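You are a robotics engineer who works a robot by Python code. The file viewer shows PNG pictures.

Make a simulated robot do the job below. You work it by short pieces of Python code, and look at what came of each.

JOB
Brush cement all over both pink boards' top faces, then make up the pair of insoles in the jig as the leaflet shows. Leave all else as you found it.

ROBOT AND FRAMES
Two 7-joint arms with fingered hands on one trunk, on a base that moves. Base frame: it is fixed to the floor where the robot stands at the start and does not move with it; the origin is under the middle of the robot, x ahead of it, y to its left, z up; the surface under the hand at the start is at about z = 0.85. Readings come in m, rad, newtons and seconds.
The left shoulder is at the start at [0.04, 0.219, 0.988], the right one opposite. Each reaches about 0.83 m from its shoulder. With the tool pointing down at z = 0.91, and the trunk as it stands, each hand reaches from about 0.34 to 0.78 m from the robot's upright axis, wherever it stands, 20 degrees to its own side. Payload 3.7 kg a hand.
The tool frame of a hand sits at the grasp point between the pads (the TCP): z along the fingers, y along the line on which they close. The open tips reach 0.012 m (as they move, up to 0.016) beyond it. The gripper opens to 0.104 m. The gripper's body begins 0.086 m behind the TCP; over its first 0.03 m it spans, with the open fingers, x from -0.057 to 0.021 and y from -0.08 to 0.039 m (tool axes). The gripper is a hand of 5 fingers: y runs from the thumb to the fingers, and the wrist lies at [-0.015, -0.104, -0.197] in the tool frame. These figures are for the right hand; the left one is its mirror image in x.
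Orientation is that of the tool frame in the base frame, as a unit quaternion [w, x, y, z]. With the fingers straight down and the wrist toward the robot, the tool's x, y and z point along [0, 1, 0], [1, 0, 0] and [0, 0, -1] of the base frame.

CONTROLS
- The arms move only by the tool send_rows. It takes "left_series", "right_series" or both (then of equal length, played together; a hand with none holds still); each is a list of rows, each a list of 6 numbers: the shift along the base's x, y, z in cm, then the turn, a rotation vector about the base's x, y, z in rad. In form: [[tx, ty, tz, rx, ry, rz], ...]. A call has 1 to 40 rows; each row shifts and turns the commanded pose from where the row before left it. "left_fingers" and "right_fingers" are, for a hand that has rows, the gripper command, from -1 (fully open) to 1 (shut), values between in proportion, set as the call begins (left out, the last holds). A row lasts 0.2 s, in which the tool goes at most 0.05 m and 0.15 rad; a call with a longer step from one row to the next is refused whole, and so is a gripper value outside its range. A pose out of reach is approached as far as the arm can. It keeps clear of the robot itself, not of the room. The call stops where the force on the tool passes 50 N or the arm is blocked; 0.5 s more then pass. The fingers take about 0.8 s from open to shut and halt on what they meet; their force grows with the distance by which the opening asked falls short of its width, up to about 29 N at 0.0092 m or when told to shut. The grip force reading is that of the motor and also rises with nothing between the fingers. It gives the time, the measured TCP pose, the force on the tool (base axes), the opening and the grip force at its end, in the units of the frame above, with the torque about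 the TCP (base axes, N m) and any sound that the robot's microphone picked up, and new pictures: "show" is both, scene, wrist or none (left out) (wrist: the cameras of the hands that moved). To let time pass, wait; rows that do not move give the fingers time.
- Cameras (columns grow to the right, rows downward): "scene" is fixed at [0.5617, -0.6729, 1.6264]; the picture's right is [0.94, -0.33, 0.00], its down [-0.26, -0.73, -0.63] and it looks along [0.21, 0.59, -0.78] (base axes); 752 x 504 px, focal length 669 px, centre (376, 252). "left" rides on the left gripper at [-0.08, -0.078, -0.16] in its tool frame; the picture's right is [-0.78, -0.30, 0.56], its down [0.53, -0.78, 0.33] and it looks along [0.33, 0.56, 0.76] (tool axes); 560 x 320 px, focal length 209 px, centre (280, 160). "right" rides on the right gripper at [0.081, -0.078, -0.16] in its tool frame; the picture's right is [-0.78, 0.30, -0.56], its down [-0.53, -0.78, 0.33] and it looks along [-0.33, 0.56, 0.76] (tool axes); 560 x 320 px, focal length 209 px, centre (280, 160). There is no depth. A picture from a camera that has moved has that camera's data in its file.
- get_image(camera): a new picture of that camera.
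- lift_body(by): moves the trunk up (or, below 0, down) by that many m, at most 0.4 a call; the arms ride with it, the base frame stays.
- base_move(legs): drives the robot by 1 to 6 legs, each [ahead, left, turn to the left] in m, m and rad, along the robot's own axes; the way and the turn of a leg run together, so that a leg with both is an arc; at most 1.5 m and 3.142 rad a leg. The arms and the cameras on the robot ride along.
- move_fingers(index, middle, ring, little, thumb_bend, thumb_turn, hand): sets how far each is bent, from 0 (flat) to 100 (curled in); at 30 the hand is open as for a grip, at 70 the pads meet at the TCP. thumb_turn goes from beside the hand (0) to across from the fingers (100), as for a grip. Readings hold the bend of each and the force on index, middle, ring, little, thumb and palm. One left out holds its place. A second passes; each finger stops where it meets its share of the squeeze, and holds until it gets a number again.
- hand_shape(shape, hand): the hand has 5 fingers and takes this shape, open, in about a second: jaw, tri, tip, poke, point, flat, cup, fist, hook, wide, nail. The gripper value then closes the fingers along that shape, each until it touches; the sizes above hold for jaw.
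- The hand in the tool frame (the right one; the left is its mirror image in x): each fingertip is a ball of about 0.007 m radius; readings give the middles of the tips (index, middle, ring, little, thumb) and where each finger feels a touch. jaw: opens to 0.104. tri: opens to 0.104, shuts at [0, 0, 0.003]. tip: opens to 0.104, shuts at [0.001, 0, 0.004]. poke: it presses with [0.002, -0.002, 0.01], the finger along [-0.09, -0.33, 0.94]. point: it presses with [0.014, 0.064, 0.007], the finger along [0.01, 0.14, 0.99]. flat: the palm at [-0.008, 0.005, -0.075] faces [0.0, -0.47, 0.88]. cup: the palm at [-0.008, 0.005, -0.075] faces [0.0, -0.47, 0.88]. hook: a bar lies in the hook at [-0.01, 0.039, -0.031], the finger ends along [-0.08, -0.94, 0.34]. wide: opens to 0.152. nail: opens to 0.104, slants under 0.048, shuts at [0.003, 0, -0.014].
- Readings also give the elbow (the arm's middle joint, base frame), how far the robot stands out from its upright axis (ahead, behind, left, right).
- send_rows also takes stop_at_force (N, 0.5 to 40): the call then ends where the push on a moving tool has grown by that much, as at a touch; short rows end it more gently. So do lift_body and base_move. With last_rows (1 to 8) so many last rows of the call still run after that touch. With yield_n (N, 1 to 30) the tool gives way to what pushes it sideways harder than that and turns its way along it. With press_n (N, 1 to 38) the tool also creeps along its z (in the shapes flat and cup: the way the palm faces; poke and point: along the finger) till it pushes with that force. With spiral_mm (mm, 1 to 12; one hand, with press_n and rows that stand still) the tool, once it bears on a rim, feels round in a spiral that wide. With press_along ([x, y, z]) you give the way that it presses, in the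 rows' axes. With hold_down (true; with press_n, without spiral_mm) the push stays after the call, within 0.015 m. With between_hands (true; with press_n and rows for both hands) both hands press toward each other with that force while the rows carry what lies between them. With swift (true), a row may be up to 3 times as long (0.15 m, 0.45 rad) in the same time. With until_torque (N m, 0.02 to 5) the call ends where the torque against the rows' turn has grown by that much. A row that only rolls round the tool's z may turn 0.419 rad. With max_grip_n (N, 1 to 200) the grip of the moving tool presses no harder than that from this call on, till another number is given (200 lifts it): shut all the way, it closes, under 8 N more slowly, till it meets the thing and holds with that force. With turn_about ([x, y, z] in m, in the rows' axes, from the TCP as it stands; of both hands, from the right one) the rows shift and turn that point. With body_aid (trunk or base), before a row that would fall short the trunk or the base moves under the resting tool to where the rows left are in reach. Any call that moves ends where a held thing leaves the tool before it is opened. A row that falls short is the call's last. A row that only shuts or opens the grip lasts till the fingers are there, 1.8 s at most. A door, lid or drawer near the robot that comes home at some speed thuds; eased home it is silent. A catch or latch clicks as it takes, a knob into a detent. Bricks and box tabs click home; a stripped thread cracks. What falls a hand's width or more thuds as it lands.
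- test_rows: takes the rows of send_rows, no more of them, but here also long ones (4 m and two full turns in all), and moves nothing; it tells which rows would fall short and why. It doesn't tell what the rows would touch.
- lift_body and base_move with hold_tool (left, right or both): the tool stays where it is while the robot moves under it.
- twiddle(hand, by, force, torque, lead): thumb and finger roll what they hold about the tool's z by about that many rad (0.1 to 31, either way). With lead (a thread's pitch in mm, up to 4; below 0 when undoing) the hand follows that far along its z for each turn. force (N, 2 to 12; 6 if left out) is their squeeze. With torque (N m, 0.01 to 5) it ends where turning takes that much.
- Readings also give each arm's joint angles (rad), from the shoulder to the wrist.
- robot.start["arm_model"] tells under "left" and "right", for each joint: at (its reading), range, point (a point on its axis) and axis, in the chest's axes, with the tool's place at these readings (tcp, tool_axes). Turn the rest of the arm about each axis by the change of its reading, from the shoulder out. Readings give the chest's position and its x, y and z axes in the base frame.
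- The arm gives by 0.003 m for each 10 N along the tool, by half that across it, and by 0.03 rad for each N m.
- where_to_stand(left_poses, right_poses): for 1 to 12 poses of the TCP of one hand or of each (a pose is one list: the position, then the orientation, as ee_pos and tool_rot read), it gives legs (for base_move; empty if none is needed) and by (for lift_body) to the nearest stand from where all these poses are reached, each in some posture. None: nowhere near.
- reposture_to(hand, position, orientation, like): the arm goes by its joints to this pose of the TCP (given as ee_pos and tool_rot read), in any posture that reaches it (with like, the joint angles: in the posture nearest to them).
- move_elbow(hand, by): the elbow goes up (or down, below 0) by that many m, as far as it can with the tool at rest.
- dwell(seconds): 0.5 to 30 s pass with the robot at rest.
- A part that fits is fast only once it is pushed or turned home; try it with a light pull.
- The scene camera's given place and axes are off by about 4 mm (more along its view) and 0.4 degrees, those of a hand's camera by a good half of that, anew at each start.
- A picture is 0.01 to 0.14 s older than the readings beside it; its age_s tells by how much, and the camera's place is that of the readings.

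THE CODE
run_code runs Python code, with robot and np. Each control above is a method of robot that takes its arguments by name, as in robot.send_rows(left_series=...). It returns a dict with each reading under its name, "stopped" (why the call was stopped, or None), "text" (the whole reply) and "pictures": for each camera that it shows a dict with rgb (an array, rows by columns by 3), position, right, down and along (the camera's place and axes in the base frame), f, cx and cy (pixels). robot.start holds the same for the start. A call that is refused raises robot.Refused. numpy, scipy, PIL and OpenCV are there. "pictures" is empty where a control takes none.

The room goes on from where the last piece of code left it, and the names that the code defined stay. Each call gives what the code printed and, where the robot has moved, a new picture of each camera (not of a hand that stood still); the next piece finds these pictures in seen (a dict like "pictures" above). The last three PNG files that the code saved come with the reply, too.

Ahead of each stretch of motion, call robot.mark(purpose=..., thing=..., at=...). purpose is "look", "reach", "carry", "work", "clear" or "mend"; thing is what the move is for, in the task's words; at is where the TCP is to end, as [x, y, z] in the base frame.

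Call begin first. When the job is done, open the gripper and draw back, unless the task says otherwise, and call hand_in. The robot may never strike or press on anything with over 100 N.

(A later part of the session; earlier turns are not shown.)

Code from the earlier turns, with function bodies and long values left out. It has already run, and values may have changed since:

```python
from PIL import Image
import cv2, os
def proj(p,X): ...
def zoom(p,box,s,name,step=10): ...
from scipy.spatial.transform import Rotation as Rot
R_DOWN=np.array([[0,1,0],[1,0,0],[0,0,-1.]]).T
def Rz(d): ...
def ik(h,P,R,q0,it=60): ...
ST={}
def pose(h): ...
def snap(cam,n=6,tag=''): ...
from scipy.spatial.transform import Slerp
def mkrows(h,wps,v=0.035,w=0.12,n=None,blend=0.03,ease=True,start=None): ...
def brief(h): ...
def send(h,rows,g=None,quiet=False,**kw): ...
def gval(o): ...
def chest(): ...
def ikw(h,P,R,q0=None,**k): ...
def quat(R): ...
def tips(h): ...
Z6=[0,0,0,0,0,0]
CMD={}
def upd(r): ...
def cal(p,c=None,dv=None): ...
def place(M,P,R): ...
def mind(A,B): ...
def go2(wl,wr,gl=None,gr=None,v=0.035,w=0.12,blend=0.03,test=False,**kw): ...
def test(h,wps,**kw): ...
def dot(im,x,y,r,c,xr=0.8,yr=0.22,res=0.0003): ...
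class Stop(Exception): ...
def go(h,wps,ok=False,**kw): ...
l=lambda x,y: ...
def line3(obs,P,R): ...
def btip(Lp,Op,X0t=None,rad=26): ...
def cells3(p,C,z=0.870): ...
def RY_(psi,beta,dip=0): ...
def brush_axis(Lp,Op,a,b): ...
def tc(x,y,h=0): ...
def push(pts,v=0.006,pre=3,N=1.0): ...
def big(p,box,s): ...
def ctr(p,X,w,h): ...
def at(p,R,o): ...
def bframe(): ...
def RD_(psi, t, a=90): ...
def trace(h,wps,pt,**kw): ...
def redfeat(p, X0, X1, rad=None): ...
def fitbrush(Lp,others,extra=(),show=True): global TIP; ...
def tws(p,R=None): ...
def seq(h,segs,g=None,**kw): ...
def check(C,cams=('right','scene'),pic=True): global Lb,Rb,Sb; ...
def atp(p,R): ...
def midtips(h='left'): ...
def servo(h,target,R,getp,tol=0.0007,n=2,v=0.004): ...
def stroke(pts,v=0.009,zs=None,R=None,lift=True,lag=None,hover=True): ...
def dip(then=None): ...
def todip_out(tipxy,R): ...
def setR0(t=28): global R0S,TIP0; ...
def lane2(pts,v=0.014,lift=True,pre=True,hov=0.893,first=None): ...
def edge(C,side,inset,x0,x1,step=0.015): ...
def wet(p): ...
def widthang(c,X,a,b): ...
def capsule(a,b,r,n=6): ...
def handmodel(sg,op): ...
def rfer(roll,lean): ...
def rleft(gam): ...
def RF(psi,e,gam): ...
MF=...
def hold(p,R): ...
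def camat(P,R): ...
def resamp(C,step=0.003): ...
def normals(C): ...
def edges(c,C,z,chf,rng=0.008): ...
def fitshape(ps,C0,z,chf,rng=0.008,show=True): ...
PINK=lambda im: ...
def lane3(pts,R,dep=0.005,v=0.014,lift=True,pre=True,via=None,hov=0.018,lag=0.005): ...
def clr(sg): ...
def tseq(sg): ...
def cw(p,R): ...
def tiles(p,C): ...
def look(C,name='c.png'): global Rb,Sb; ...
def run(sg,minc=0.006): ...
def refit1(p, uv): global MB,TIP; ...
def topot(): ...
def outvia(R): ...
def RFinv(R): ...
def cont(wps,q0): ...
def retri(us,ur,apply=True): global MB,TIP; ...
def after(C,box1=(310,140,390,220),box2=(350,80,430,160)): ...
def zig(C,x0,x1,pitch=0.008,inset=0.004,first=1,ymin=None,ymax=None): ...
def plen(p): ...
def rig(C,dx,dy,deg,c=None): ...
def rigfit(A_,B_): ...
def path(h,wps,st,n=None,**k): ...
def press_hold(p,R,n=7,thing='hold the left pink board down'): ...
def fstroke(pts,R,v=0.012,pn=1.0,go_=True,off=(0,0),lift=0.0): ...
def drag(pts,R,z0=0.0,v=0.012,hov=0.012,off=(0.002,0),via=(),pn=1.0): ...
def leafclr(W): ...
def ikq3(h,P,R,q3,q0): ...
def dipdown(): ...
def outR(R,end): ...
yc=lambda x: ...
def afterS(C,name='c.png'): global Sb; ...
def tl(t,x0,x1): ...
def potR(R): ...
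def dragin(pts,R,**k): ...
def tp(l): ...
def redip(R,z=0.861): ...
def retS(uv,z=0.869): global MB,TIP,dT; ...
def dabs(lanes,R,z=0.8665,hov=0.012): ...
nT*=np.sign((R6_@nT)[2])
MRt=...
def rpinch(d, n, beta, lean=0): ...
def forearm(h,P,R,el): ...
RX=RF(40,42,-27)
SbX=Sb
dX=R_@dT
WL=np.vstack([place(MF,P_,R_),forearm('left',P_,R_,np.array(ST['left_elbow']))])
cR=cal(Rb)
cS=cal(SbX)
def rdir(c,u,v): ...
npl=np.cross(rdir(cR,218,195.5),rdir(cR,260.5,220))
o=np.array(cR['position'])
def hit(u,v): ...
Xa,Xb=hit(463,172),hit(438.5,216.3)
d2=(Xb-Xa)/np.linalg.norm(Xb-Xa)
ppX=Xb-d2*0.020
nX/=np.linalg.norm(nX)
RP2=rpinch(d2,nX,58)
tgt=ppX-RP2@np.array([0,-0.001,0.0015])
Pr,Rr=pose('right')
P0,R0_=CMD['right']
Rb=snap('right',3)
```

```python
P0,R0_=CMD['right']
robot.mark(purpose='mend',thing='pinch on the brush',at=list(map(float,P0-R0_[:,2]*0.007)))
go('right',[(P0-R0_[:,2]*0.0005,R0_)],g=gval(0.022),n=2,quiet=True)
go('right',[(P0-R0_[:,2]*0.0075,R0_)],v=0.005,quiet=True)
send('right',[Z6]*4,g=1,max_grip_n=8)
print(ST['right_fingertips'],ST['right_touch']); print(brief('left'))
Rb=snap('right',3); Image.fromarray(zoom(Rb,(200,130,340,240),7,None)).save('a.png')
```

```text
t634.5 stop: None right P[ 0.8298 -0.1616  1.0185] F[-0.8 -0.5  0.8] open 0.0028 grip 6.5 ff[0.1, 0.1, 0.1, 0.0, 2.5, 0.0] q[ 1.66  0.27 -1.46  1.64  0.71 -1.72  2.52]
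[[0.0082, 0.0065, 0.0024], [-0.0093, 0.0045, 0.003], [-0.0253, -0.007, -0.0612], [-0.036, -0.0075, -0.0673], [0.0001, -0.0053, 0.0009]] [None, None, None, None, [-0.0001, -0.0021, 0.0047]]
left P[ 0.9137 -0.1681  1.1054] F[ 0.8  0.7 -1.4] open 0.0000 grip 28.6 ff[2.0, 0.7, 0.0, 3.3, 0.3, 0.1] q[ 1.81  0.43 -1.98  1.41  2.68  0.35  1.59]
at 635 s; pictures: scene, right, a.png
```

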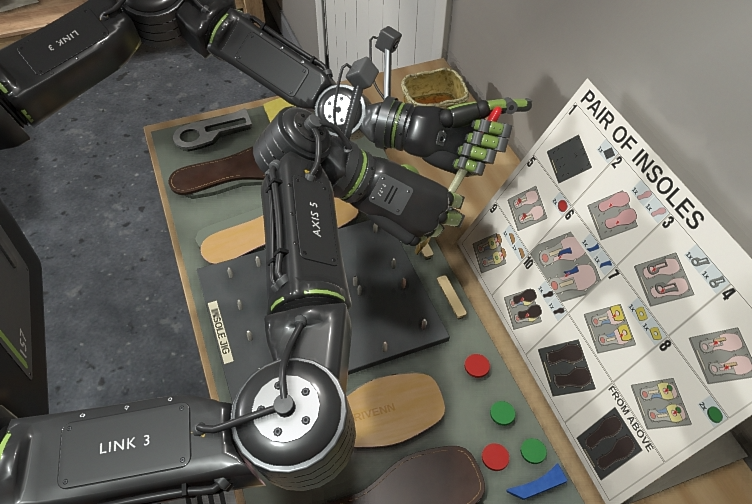

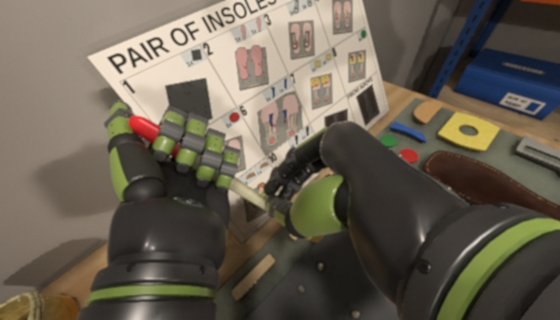

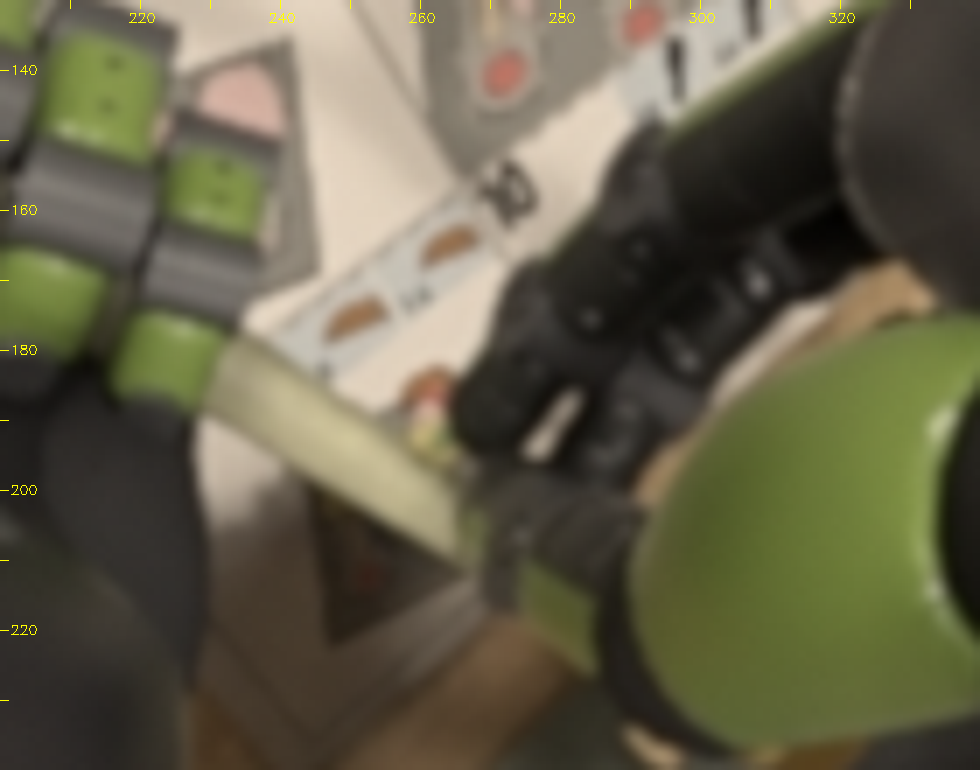

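```python
fc=Xb+d2*0.014; print(fc)
for ln in (-8,8): print(ln,np.round(rpinch(d2,nX,85,ln)[:,2]@d2,2))
RP3=rpinch(d2,nX,85,-8 if rpinch(d2,nX,85,-8)[:,2]@d2>0 else 8)
tg=fc-RP3[:,2]*0.003; s=ikw('right',tg,RP3); print(np.round(s[0],2),s[1],s[2],s[3],mind(WL,np.vstack([place(MRt,tg,RP3),forearm('right',tg,RP3,s[3])])),leafclr(place(MRt,tg,RP3)))
P0,R0_=CMD['right']
wr=[(P0-R0_[:,2]*0.025,R0_),(fc-RP3[:,2]*0.04,RP3)]
test('right',wr,blend=0.008)
go('right',wr,g=gval(0.04),blend=0.008,v=0.02)
Sb=snap('scene',4); Rb=snap('right',6); print(proj(cal(Rb),fc),brief('left'))
Image.fromarray(np.hstack([zoom(Rb,(205,160,315,250),8,None),zoom(Sb,(390,170,500,260),8,None)])).save('a.png')
```

```text
[ 0.8145 -0.1706  0.9882]
-8 0.14
8 -0.14
[ 1.61  0.48 -1.36  1.62  1.1  -1.38  2.17] 3.824518720946957e-16 0.630969633171192 [ 0.5538 -0.4946  1.0967] 0.05038634596757195 0.10519931814519029
every row is in reach
t636.3 stop: None right P[ 0.8066 -0.1982  1.0174] F[-0.2 -0.4 -0.2] open 0.0394 grip 0.1 ff[0.1, 0.0, 0.0, 0.0, 0.0, 0.0] q[ 1.59  0.54 -1.24  1.66  1.13 -1.46  2.1 ]
[254.9107 206.3338] left P[ 0.9135 -0.1683  1.1053] F[-0.8 -0.3 -0.5] open 0.0000 grip 29.2 ff[1.8, 0.6, 0.0, 2.3, 0.4, 0.1] q[ 1.82  0.42 -1.98  1.42  2.69  0.35  1.59]
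at 636 s; pictures: scene, right, a.png
```

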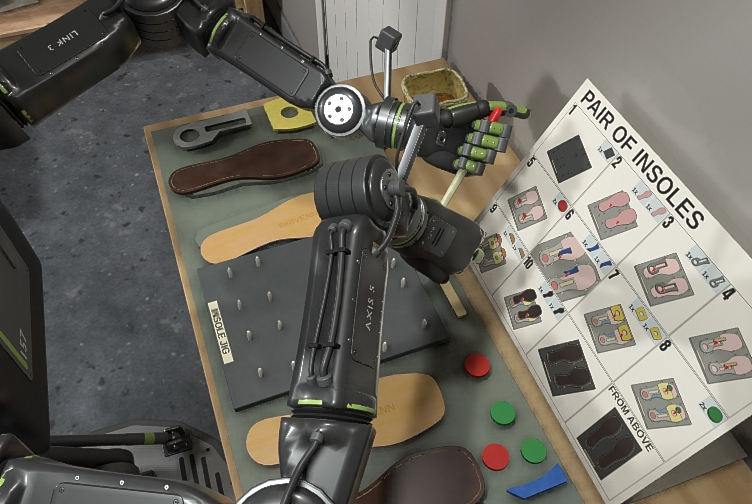

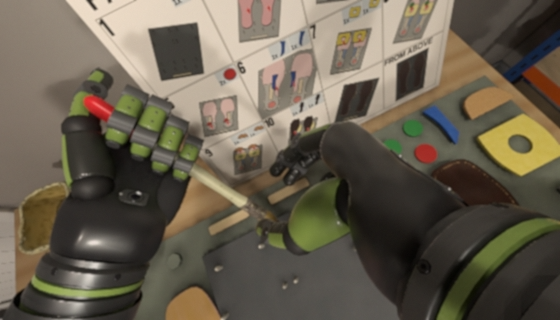

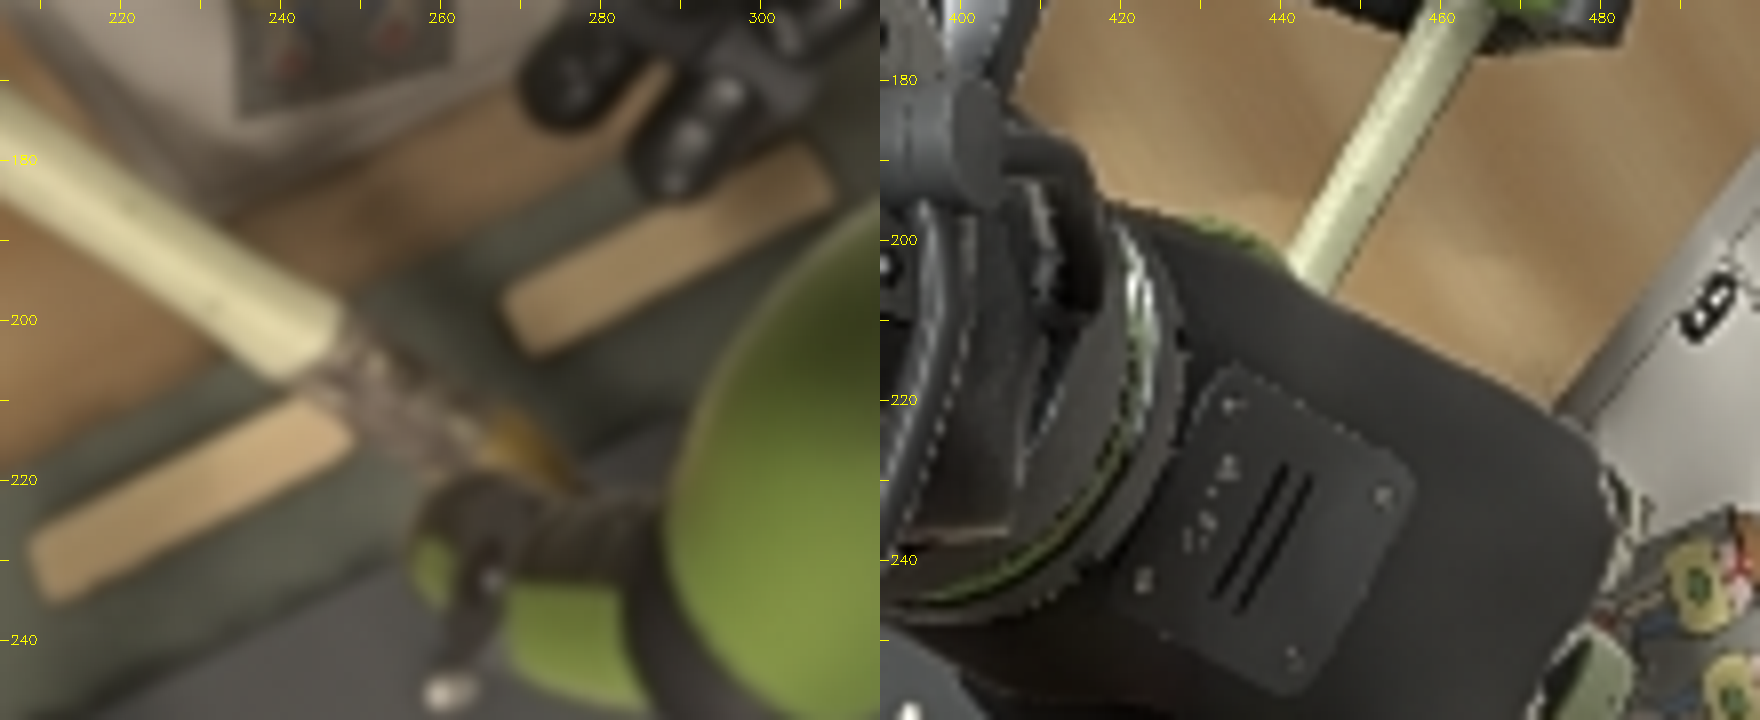

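```python
cR=cal(Rb); cS=cal(Sb)
npl=np.cross(rdir(cR,210,181.5),rdir(cR,255.3,210.7)); o=np.array(cR['position'])
Xa,Xc=hit(461.3,173),hit(444.6,203); d3=(Xc-Xa)/np.linalg.norm(Xc-Xa); print(Xa,Xc,d3,d2, np.degrees(np.arcsin(abs(rdir(cS,445,203)@npl/np.linalg.norm(npl)))))
Pr,Rr=pose('right')
# ferrule centre: point on the ray at the depth along the old axis
r_=rdir(cR,255.3,210.8)
for s in (0.215,0.22,0.225,0.23,0.235,0.24): X=o+r_*s; print(s,(X-Pr)@Rr,(X-pose('left')[0])@pose('left')[1],proj(cS,X))
print((fc-Pr)@Rr)
```

```text
[ 0.8622 -0.1387  1.0368] [ 0.8359 -0.1534  1.0059] [-0.6085 -0.3425 -0.7159] [-0.6258 -0.3775 -0.6826] 14.947689619536161
0.215 [ 0.0036 -0.0095  0.0288] [ 0.1209 -0.0225 -0.0826] [429.3654 221.1363]
0.22 [ 0.0018 -0.0079  0.0332] [ 0.1232 -0.0189 -0.0851] [429.4077 222.9316]
0.225 [ 0.     -0.0063  0.0376] [ 0.1255 -0.0153 -0.0877] [429.4496 224.7076]
0.23 [-0.0018 -0.0047  0.042 ] [ 0.1278 -0.0117 -0.0903] [429.491  226.4647]
0.235 [-0.0036 -0.0031  0.0463] [ 0.1301 -0.008  -0.0928] [429.5319 228.203 ]
0.24 [-0.0054 -0.0015  0.0507] [ 0.1324 -0.0044 -0.0954] [429.5724 229.9229]
[ 0.001  -0.001   0.0409]
at 636 s; pictures: none, as the robot has not moved
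```

```python
fc=o+r_*0.23; P0,R0_=CMD['right']; corr=P0-Pr
tg=fc-R0_@np.array([0,-0.001,0.003])+corr
robot.mark(purpose='reach',thing='brush, from the left hand',at=list(map(float,tg)))
go('right',[(tg,R0_)],v=0.015,quiet=True)
Rb=snap('right',3); Pr,Rr=pose('right'); print((fc-Pr)@Rr,proj(cal(Rb),fc))
a=zoom(Rb,(215,150,325,240),7,None)
send('right',[Z6]*4,g=1,max_grip_n=8)
print(ST['right_fingertips'],ST['right_touch']); print(brief('left'))
Rb=snap('right',3); Image.fromarray(np.hstack([a,zoom(Rb,(215,150,325,240),7,None)])).save('a.png')
```

```text
[-0.0006 -0.0017  0.0019] [277.1085 200.1415]
t639.9 stop: None right P[ 0.8118 -0.1705  0.988 ] F[ 0.1 -0.8  0.3] open 0.0052 grip 7.7 ff[3.6, 4.1, 0.0, 0.0, 7.4, 0.1] q[ 1.54  0.47 -1.28  1.64  1.06 -1.43  2.15]
[[0.0094, 0.0104, 0.0041], [-0.009, 0.0099, 0.0036], [-0.0248, -0.0066, -0.0633], [-0.0364, -0.0074, -0.0681], [-0.0007, -0.0109, 0.003]] [[0.0084, 0.0051, 0.0027], [-0.009, 0.0053, 0.0037], None, None, [0.0004, -0.0048, 0.0035]]
left P[ 0.9135 -0.1681  1.1052] F[0.  0.1 0.1] open 0.0000 grip 29.0 ff[2.0, 0.7, 0.0, 2.1, 0.3, 0.0] q[ 1.82  0.42 -1.98  1.42  2.69  0.35  1.59]
at 640 s; pictures: scene, right, a.png
```

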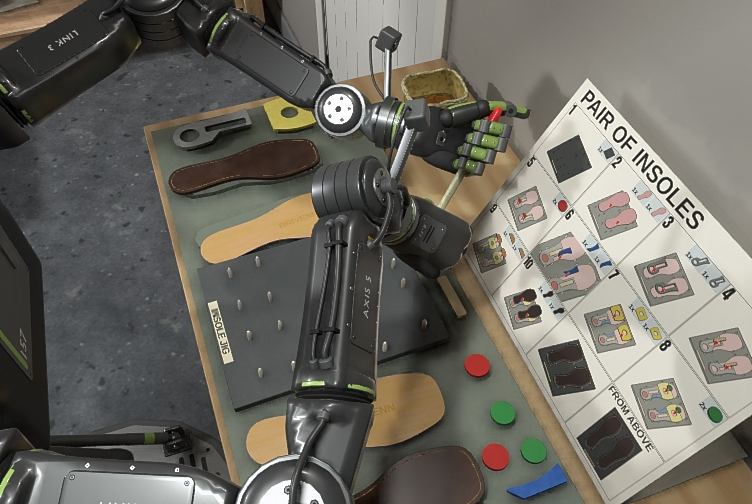

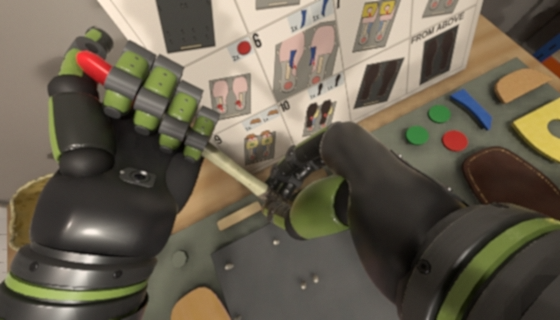

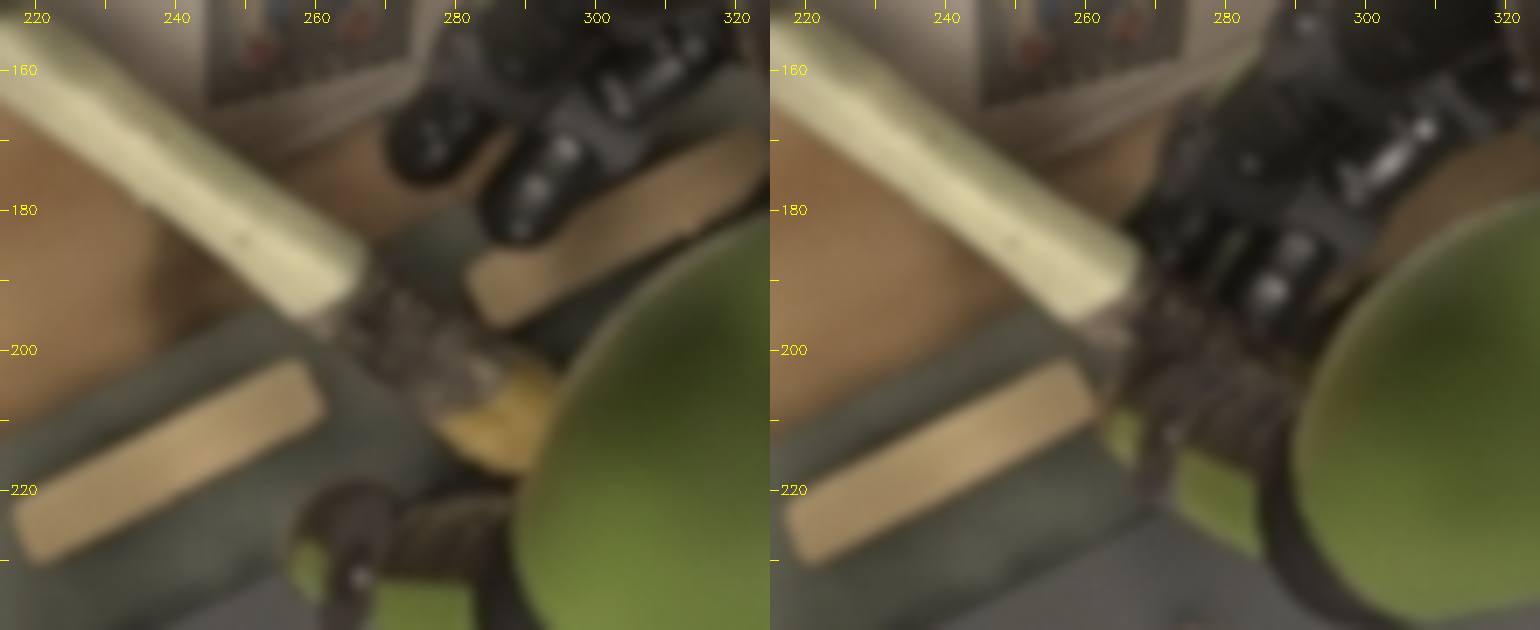

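```python
Pr,Rr=pose('right'); Pl,Rl=pose('left')
# brush axis in the right tool frame (tip direction), from the left hand's ring and the pinch
FP=np.array([0,0,0.0033]); ring=Pl+Rl@np.array([0.044,0.003,-0.071]); dB=(Pr+Rr@FP-ring); dB/=np.linalg.norm(dB); dBt=Rr.T@dB; print(dBt)
nBt=np.array([0,-1.,0]); nBt-=dBt*(nBt@dBt); nBt/=np.linalg.norm(nBt)
def Rput(yaw,tilt,droop=0):
    d=Rz(yaw)@np.array([0,-np.cos(np.radians(droop)),np.sin(np.radians(droop))]); w=Rz(yaw)@np.array([1.,0,0]); u=np.cross(d,w); u*=np.sign(u[2])
    n=-w*np.cos(np.radians(tilt))+u*np.sin(np.radians(tilt))
    return np.stack([d,n,np.cross(d,n)],1)@np.stack([dBt,nBt,np.cross(dBt,nBt)],1).T
cen=np.array([0.925,0.018]); pin=np.r_[cen+0.062*np.array([np.sin(np.radians(9)),-np.cos(np.radians(9))]),0.8585]
for tilt in (12,20):
  for dr in (0,5):
    R=Rput(9,tilt,dr); P=pin-R@FP; W=place(handmodel(1,0.02),P,R)
    print(tilt,dr,np.round(P,3),'leaf %.3f'%leafclr(W),'zmin %.3f'%(W[:,2]-W[:,3]).min(),'xmax %.3f'%(W[:,0]+W[:,3]).max(),np.round(P+R@[-0.015,-0.104,-0.197],3))
    print(robot.where_to_stand(right_poses=[list(map(float,P))+list(map(float,quat(R)))]))
```

```text
[-0.993  -0.0037  0.1179]
12 0 [ 0.935 -0.043  0.862] leaf 0.018 zmin 0.846 xmax 1.001 [ 0.874 -0.044  1.076]
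{'stopped': None, 'text': 'legs: [[0.075, 0.075, 0.0], [0.0, 0.0, 0.524]]\nby: 0.0', 'legs': [[0.075, 0.075, 0.0], [0.0, 0.0, 0.524]], 'by': 0.0, 'pictures': {}}
12 5 [ 0.935 -0.042  0.862] leaf 0.021 zmin 0.845 xmax 1.000 [ 0.871 -0.026  1.075]
{'stopped': None, 'text': 'legs: [[0.075, 0.075, 0.0], [0.0, 0.0, 0.524]]\nby: 0.0', 'legs': [[0.075, 0.075, 0.0], [0.0, 0.0, 0.524]], 'by': 0.0, 'pictures': {}}
20 0 [ 0.936 -0.043  0.862] leaf 0.022 zmin 0.843 xmax 1.012 [ 0.905 -0.04   1.083]
{'stopped': None, 'text': 'legs: [[0.075, 0.15, 0.0], [0.0, 0.0, 0.524]]\nby: 0.0', 'legs': [[0.075, 0.15, 0.0], [0.0, 0.0, 0.524]], 'by': 0.0, 'pictures': {}}
20 5 [ 0.936 -0.042  0.862] leaf 0.025 zmin 0.843 xmax 1.011 [ 0.902 -0.02   1.081]
{'stopped': None, 'text': 'legs: [[0.075, 0.15, 0.0], [0.0, 0.0, 0.524]]\nby: 0.0', 'legs': [[0.075, 0.15, 0.0], [0.0, 0.0, 0.524]], 'by': 0.0, 'pictures': {}}
at 640 s; pictures: scene
```

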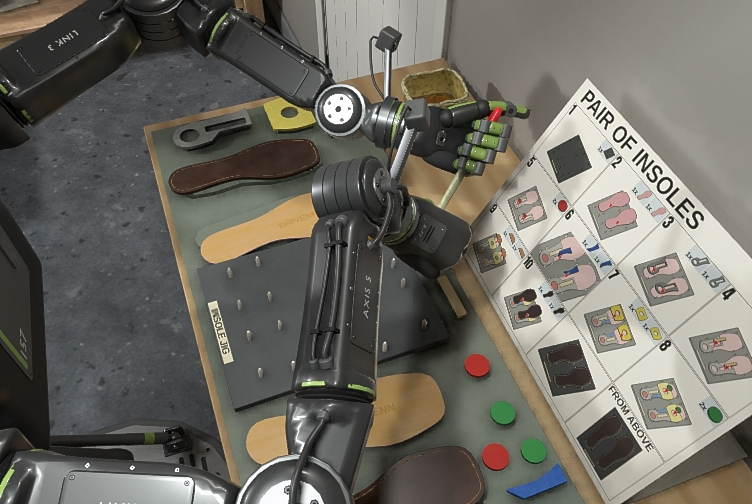

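```python
robot.mark(purpose='clear',thing='brush, let go with the left hand',at=list(map(float,Pl)))
r=upd(robot.send_rows(left_series=[Z6]*5,right_series=[Z6]*5,left_fingers=-1.0)); print(r['stopped']); print(brief('left'),ST['left_fingertips']); print(brief('right'),ST['right_touch'])
print(Rl@np.array([0,-0.75,0.66]))
Rb=snap('right',3); Image.fromarray(big(Rb,(0,0,400,320),3)).save('a.png')
```

```text
None
left P[ 0.9139 -0.1688  1.1074] F[-0.8 -0.8  0. ] open 0.0399 grip 0.1 ff[0.1, 0.0, 0.0, 0.0, 0.0, 0.1] q[ 1.82  0.42 -1.98  1.41  2.69  0.35  1.59] [[-0.0075, 0.0327, -0.0161], [0.0095, 0.0361, -0.0114], [0.0283, 0.0309, -0.0157], [0.0472, 0.0206, -0.0302], [-0.0485, 0.0492, -0.0415]]
right P[ 0.8118 -0.1705  0.9881] F[-0.2  0.2 -1. ] open 0.0055 grip 8.6 ff[3.7, 3.9, 0.0, 0.0, 7.7, 0.0] q[ 1.54  0.47 -1.28  1.64  1.06 -1.43  2.15] [[0.01, 0.0045, 0.0026], [-0.0088, 0.005, 0.0031], None, None, [0.0007, -0.0047, 0.0047]]
[-0.336  -0.5972  0.727 ]
at 642 s; pictures: scene, left, a.png
```

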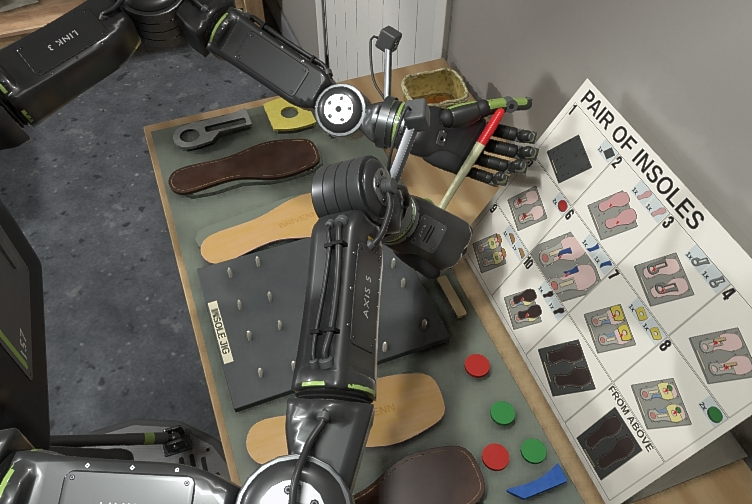

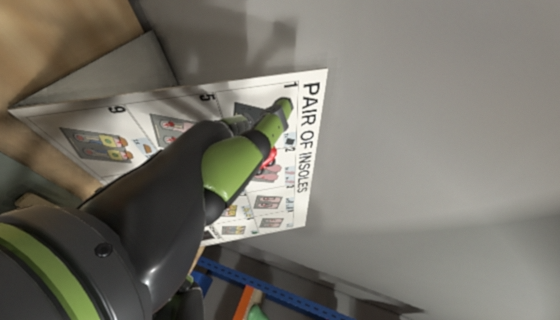

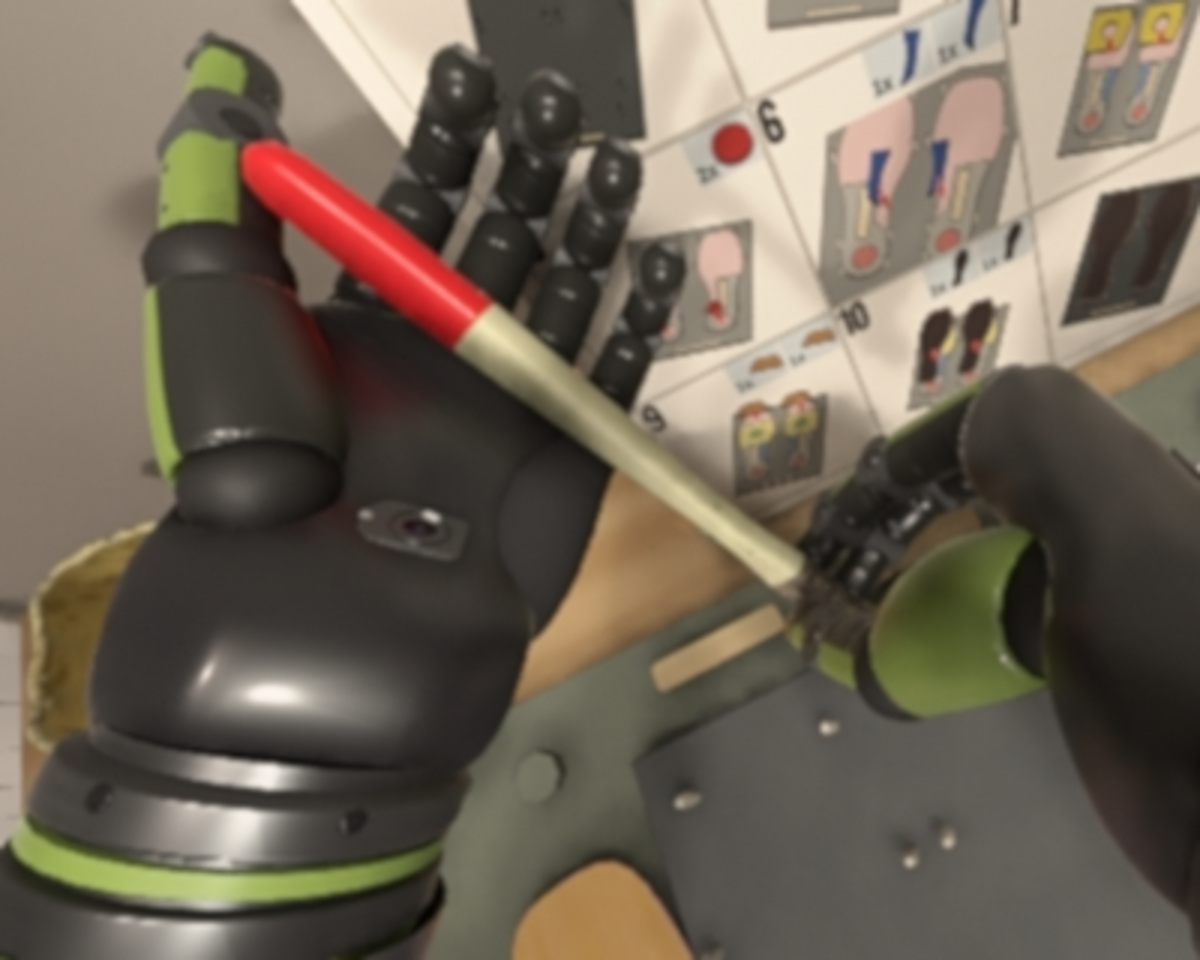

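```python
print(np.round(robot.start['arm_model']['left']['at'],2))
Pl,Rl=pose('left'); Pr,Rr=pose('right'); CMD['left']=(Pl,RX); CMD['right']=(Pr,CMD['right'][1])
ex=np.array([-0.336,-0.597,0.727])
RLp=Rz(-45)@R_DOWN; Sl=Slerp([0,1],Rot.from_matrix([RX,RLp]))
wl=[(Pl+[0.0,0.03,-0.018],RX),(Pl+[-0.04,0.13,-0.01],RX),((0.78,0.09,1.10),Sl([0.4])[0].as_matrix()),((0.66,0.17,1.06),RLp)]
RPUT=Rput(9,15,3); Sr=Slerp([0,1],Rot.from_matrix([CMD['right'][1],RPUT]))
wr=[(Pr+ex*0.035,CMD['right'][1]),(Pr+ex*0.05+[0,-0.01,0],Sr([0.1])[0].as_matrix()),((0.80,-0.17,1.0),RPUT)]
go2(wl,wr,test=True,blend=0.01)
sl,sr=CMD['left'],CMD['right']; n=max(len(mkrows('left',wl,0.035,0.12,None,0.01,start=sl)),len(mkrows('right',wr,0.035,0.12,None,0.01,start=sr)))
pl,pr=path('left',wl,sl,n,blend=0.01),path('right',wr,sr,n,blend=0.01)
BR=capsule(FP-dBt*0.01,FP-dBt*0.17,0.007,14)
MLo=np.vstack([MF[:18],MF[45:51],MF[60:],*[capsule((x,0.03,-0.08),(x,0.055,-0.04),0.011,4) for x in (-0.008,0.01,0.029,0.047)],*[capsule((x,0.055,-0.04),(x,0.03,-0.014),0.01,3) for x in (-0.008,0.01,0.029,0.047)]])
print(n); print(np.round([[mind(place(MLo,*a),place(BR,*b)),mind(place(MLo,*a),place(MRt,*b)),leafclr(place(MLo,*a))] for a,b in zip(pl,pr)],3).T)
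print(np.round(cont(wl,ST['left_joint angles'])[::8],2))
```

```text
[ 1.57  0.76 -0.71  1.81  1.17 -2.01  0.76]
every row is in reach
left fingertips at the last pose, as now bent (base frame): [[0.676, 0.142, 1.074], [0.691, 0.152, 1.069], [0.7, 0.168, 1.074], [0.706, 0.189, 1.088], [0.658, 0.101, 1.099]]
right fingertips at the last pose, as now bent (base frame): [[0.805, -0.16, 0.993], [0.808, -0.177, 0.996], [0.814, -0.181, 1.068], [0.817, -0.191, 1.075], [0.787, -0.171, 1.001]]
27
[[0.019 0.033 0.053 0.076 0.093 0.098 0.104 0.109 0.114 0.12  0.126 0.133 0.141 0.143 0.143 0.143 0.144 0.146 0.148 0.151 0.154 0.157 0.159 0.162 0.166 0.168
  0.17 ]
 [0.066 0.088 0.11  0.136 0.154 0.168 0.183 0.199 0.215 0.231 0.238 0.238 0.239 0.235 0.223 0.212 0.201 0.191 0.181 0.173 0.167 0.162 0.16  0.159 0.16  0.162
  0.164]
 [0.042 0.048 0.066 0.092 0.116 0.136 0.155 0.173 0.192 0.21  0.229 0.248 0.267 0.279 0.286 0.293 0.299 0.306 0.312 0.319 0.326 0.333 0.34  0.347 0.355 0.361
  0.364]]
[[ 1.8   0.44 -1.97  1.41  2.67  0.34  1.59  0.    1.14]
 [ 1.75  0.67 -1.9   1.56  2.53  0.28  1.61  0.    1.12]
 [ 1.66  0.9  -1.73  1.65  2.32  0.09  1.61  0.    1.1 ]
 [ 1.34  1.   -1.22  1.6   2.25 -0.36  1.24  0.    1.05]
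 [ 1.31  1.06 -1.07  1.51  2.32 -0.7   0.89  0.    1.05]
 [ 1.36  1.1  -1.02  1.43  2.3  -0.98  0.63  0.    1.06]
 [ 1.44  1.1  -1.02  1.39  2.22 -1.17  0.43  0.    1.07]
 [ 1.5   1.12 -1.02  1.43  2.12 -1.31  0.24  0.    1.08]
 [ 1.56  1.15 -1.03  1.52  2.02 -1.41  0.07  0.    1.09]
 [ 1.59  1.2  -1.02  1.66  1.91 -1.48 -0.09  0.    1.1 ]]
at 642 s; pictures: scene
```

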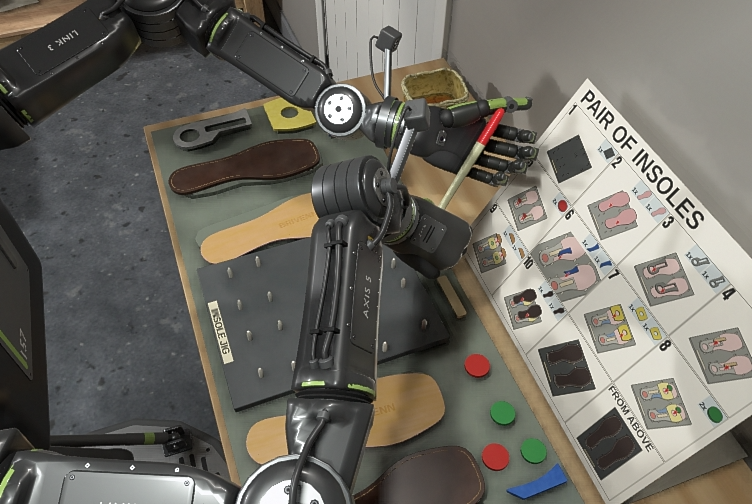

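```python
import inspect, time
print(wl); print(wr); print(CMD)
from PIL import Image
p=robot.get_image(camera='scene')
print(p.keys())
```

```text
[(array([ 0.9139, -0.1388,  1.0894]), array([[-0.453 ,  0.7967,  0.4   ],
       [-0.579 ,  0.0783, -0.8116],
       [-0.6779, -0.5992,  0.4258]])), (array([ 0.8739, -0.0388,  1.0974]), array([[-0.453 ,  0.7967,  0.4   ],
       [-0.579 ,  0.0783, -0.8116],
       [-0.6779, -0.5992,  0.4258]])), ((0.78, 0.09, 1.1), array([[-0.1309,  0.986 , -0.1029],
       [ 0.2675, -0.0648, -0.9614],
       [-0.9546, -0.1534, -0.2553]])), ((0.66, 0.17, 1.06), array([[ 0.7071,  0.7071,  0.    ],
       [ 0.7071, -0.7071,  0.    ],
       [ 0.    ,  0.    , -1.    ]]))]
[(array([ 0.8   , -0.1914,  1.0135]), array([[ 0.6601,  0.7239,  0.2006],
       [ 0.4711, -0.607 ,  0.64  ],
       [ 0.585 , -0.328 , -0.7417]])), (array([ 0.795 , -0.2104,  1.0245]), array([[ 0.614 ,  0.7795,  0.1239],
       [ 0.5839, -0.5542,  0.5932],
       [ 0.5311, -0.2919, -0.7955]])), ((0.8, -0.17, 1.0), array([[-0.1878,  0.9556, -0.2272],
       [ 0.9683,  0.1414, -0.206 ],
       [-0.1647, -0.2587, -0.9518]]))]
{'left': (array([ 0.9139, -0.1688,  1.1074]), array([[-0.453 ,  0.7967,  0.4   ],
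       [-0.579 ,  0.0783, -0.8116],
       [-0.6779, -0.5992,  0.4258]])), 'right': (array([ 0.8118, -0.1705,  0.9881]), array([[ 0.6601,  0.7239,  0.2006],
       [ 0.4711, -0.607 ,  0.64  ],
       [ 0.585 , -0.328 , -0.7417]]))}
dict_keys(['stopped', 'text', 'taken', 'pictures'])
at 642 s; pictures: none, as the robot has not moved
```

```python
s=snap('scene',4); 
Image.fromarray(np.clip(s['rgb'],0,255).astype(np.uint8)).resize((1504,1008),Image.LANCZOS).save('s.png')
print(p['taken'])
```

```text
at 642 s; pictures: s.png
```

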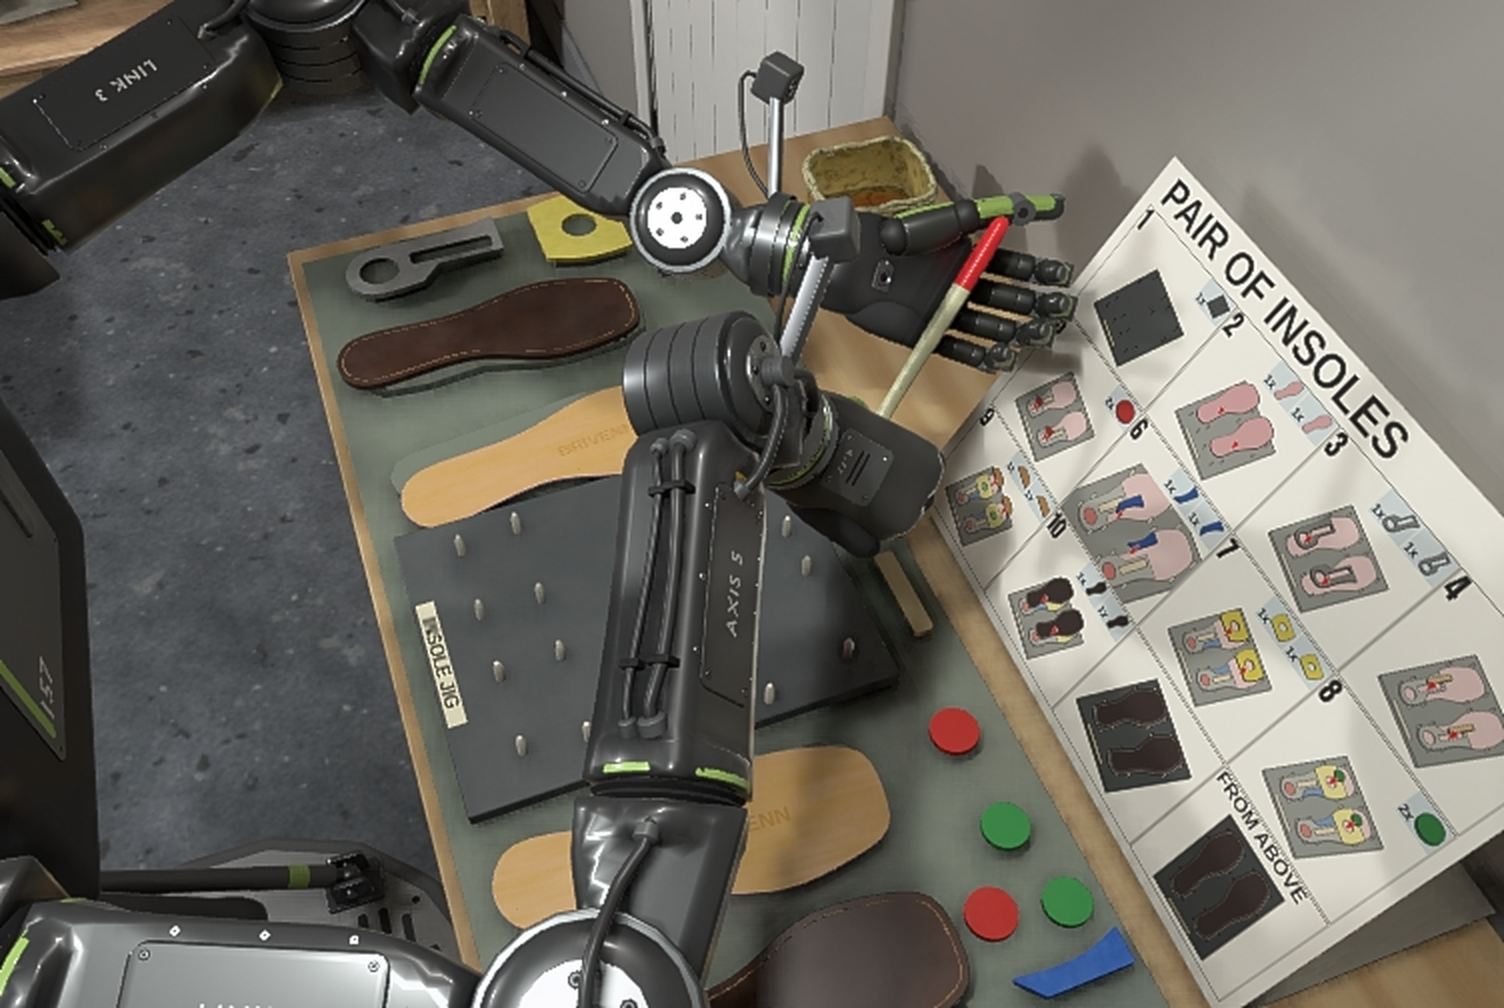

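```python
robot.mark(purpose='carry',thing='brush back to its place',at=[0.80,-0.17,1.0])
r=go2(wl,wr,blend=0.01)
print(r['text'])
```

```text
t648.7 stop: None
left P[0.6595 0.1717 1.0574] F[-0.2 -0.2 -0.5] open 0.0399 grip 0.1 ff[0.0, 0.0, 0.0, 0.0, 0.1, 0.0] q[ 1.6   1.24 -1.    1.77  1.84 -1.52 -0.18]
right P[ 0.7974 -0.1679  1.0022] F[-0.5  0.5 -0.4] open 0.0042 grip 7.7 ff[3.4, 3.8, 0.1, 0.1, 7.2, 0.0] q[ 1.78  0.12 -1.42  1.08  1.3  -1.66  0.7 ]
clock: 648.7
left_ee_pos: [0.6595, 0.1717, 1.0574]
left_tool_rot: [-0.001, 0.925, 0.381, -0.001]
left_wrist_force: [-0.2, -0.2, -0.5]
left_ft_torque: [0.01, -0.03, 0.04]
left_opening: 0.0399
left_grasp_force: 0.1
left_shape: hook
left_bend: [59.0, 53.0, 58.0, 68.0, 75.0, 13.0]
left_finger forces: [0.0, 0.0, 0.0, 0.0, 0.1, 0.0]
left_fingertips: [[-0.0075, 0.0327, -0.0161], [0.0095, 0.0361, -0.0114], [0.0283, 0.0309, -0.0157], [0.0472, 0.0206, -0.0302], [-0.0485, 0.0492, -0.0415]]
left_joint angles: [1.602, 1.244, -1.0, 1.77, 1.843, -1.524, -0.182]
left_elbow: [0.3794, 0.3666, 1.0964]
right_ee_pos: [0.7974, -0.1679, 1.0022]
right_tool_rot: [-0.029, 0.637, 0.753, -0.159]
right_wrist_force: [-0.5, 0.5, -0.4]
right_ft_torque: [-0.03, 0.01, -0.01]
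right_opening: 0.0042
right_grasp_force: 7.7
right_shape: tri
right_bend: [68.0, 68.0, 100.0, 100.0, 69.0, 100.0]
right_finger forces: [3.4, 3.8, 0.1, 0.1, 7.2, 0.0]
right_fingertips: [[0.0094, 0.0104, 0.0041], [-0.009, 0.0099, 0.0036], [-0.0252, -0.0053, -0.0649], [-0.0371, -0.0054, -0.07], [-0.0007, -0.0109, 0.003]]
right_touch: [[0.0092, 0.0047, 0.004], [-0.0089, 0.0052, 0.0036], -, -, [0.0006, -0.0044, 0.004]]
right_joint angles: [1.775, 0.122, -1.421, 1.075, 1.3, -1.656, 0.702]
right_elbow: [0.5724, -0.383, 1.1487]
left joints allow a turn about the tool's z of: [1.745, -3.142]
right joints allow a turn about the tool's z of: [1.047, -1.222]
trunk travel left (down, up): [-0.316, 0.155]
robot x, y, heading: [0.2237, -0.1481, 0.0]
stands out: [0.641, 0.39, 0.586, 0.307]
chest position: [0.2244, -0.1446, 1.0787]
chest axes: [[1.0, 0.0018, -0.0021], [-0.0018, 1.0, -0.0019], [0.002, 0.0019, 1.0]]
at 649 s; pictures: scene, right, left
```

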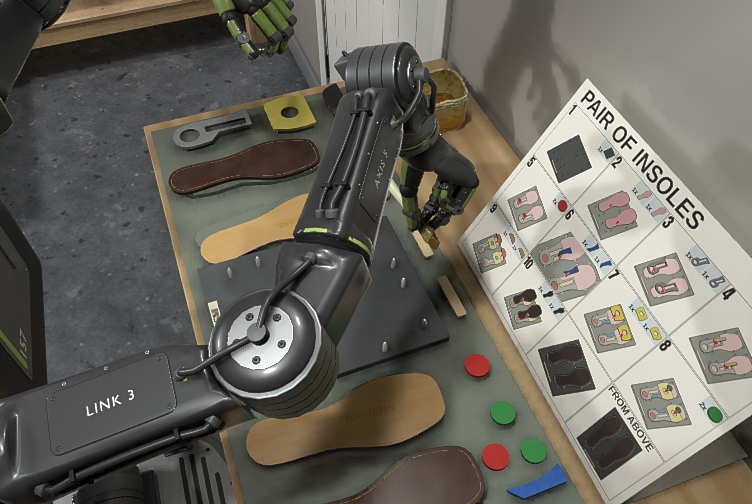

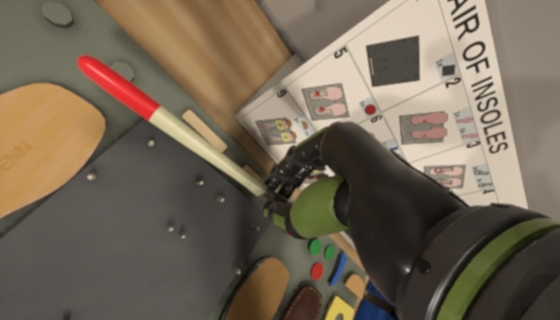

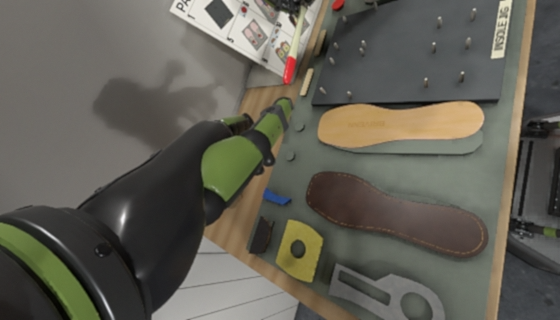

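```python
Sa=snap('scene',6); Ra=snap('right',6); La=snap('left',6)
P,R=pose('right')
print(FP,dBt,nBt,BR.shape if hasattr(BR,'shape') else BR)
pin=P+R@FP; d=R@dBt
print(pin,d)
def ov(p,pts,box,s):
    im=zoom(p,box,s,None); c=cal(p)
    for X in pts:
        u,v=proj(c,X); cv2.circle(im,(int((u-box[0])*s),int((v-box[1])*s)),4,(0,255,255),1)
    return im
pts=[pin+d*t for t in (-0.157,-0.1,-0.05,0,0.033)]
Image.fromarray(ov(Ra,pts,(40,20,340,260),4)).save('a.png')
Image.fromarray(ov(La,pts,(220,0,380,130),6)).save('b.png')
Image.fromarray(ov(Sa,pts,(360,130,500,280),6)).save('c.png')
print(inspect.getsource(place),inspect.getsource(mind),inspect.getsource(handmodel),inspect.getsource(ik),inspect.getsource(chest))
```

```text
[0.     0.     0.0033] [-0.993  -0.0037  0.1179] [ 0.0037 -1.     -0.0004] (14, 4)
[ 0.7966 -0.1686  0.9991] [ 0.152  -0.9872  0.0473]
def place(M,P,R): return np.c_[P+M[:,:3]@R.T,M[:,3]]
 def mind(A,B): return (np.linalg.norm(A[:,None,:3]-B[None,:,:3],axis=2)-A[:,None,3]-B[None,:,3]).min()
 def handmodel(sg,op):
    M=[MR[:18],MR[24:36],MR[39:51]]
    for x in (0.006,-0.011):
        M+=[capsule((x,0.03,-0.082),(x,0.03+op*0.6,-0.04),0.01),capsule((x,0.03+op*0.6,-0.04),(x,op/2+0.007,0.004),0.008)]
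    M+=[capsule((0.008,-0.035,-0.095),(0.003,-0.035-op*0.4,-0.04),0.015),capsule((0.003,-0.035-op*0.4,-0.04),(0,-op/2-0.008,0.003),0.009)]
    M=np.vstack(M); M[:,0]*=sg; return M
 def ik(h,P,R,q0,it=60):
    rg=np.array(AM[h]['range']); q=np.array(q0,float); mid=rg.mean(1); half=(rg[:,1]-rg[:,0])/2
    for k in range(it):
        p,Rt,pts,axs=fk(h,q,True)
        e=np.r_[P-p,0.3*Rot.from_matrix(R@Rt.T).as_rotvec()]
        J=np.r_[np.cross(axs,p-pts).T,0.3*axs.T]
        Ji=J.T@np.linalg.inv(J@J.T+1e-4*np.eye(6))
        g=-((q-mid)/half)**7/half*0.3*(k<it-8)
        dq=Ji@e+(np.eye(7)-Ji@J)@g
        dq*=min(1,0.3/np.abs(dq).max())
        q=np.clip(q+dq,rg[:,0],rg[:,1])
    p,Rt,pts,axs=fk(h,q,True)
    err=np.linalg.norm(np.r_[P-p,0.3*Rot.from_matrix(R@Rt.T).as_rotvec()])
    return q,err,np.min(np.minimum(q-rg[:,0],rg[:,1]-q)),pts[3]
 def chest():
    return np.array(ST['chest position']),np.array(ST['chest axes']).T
at 649 s; pictures: a.png, b.png, c.png
```

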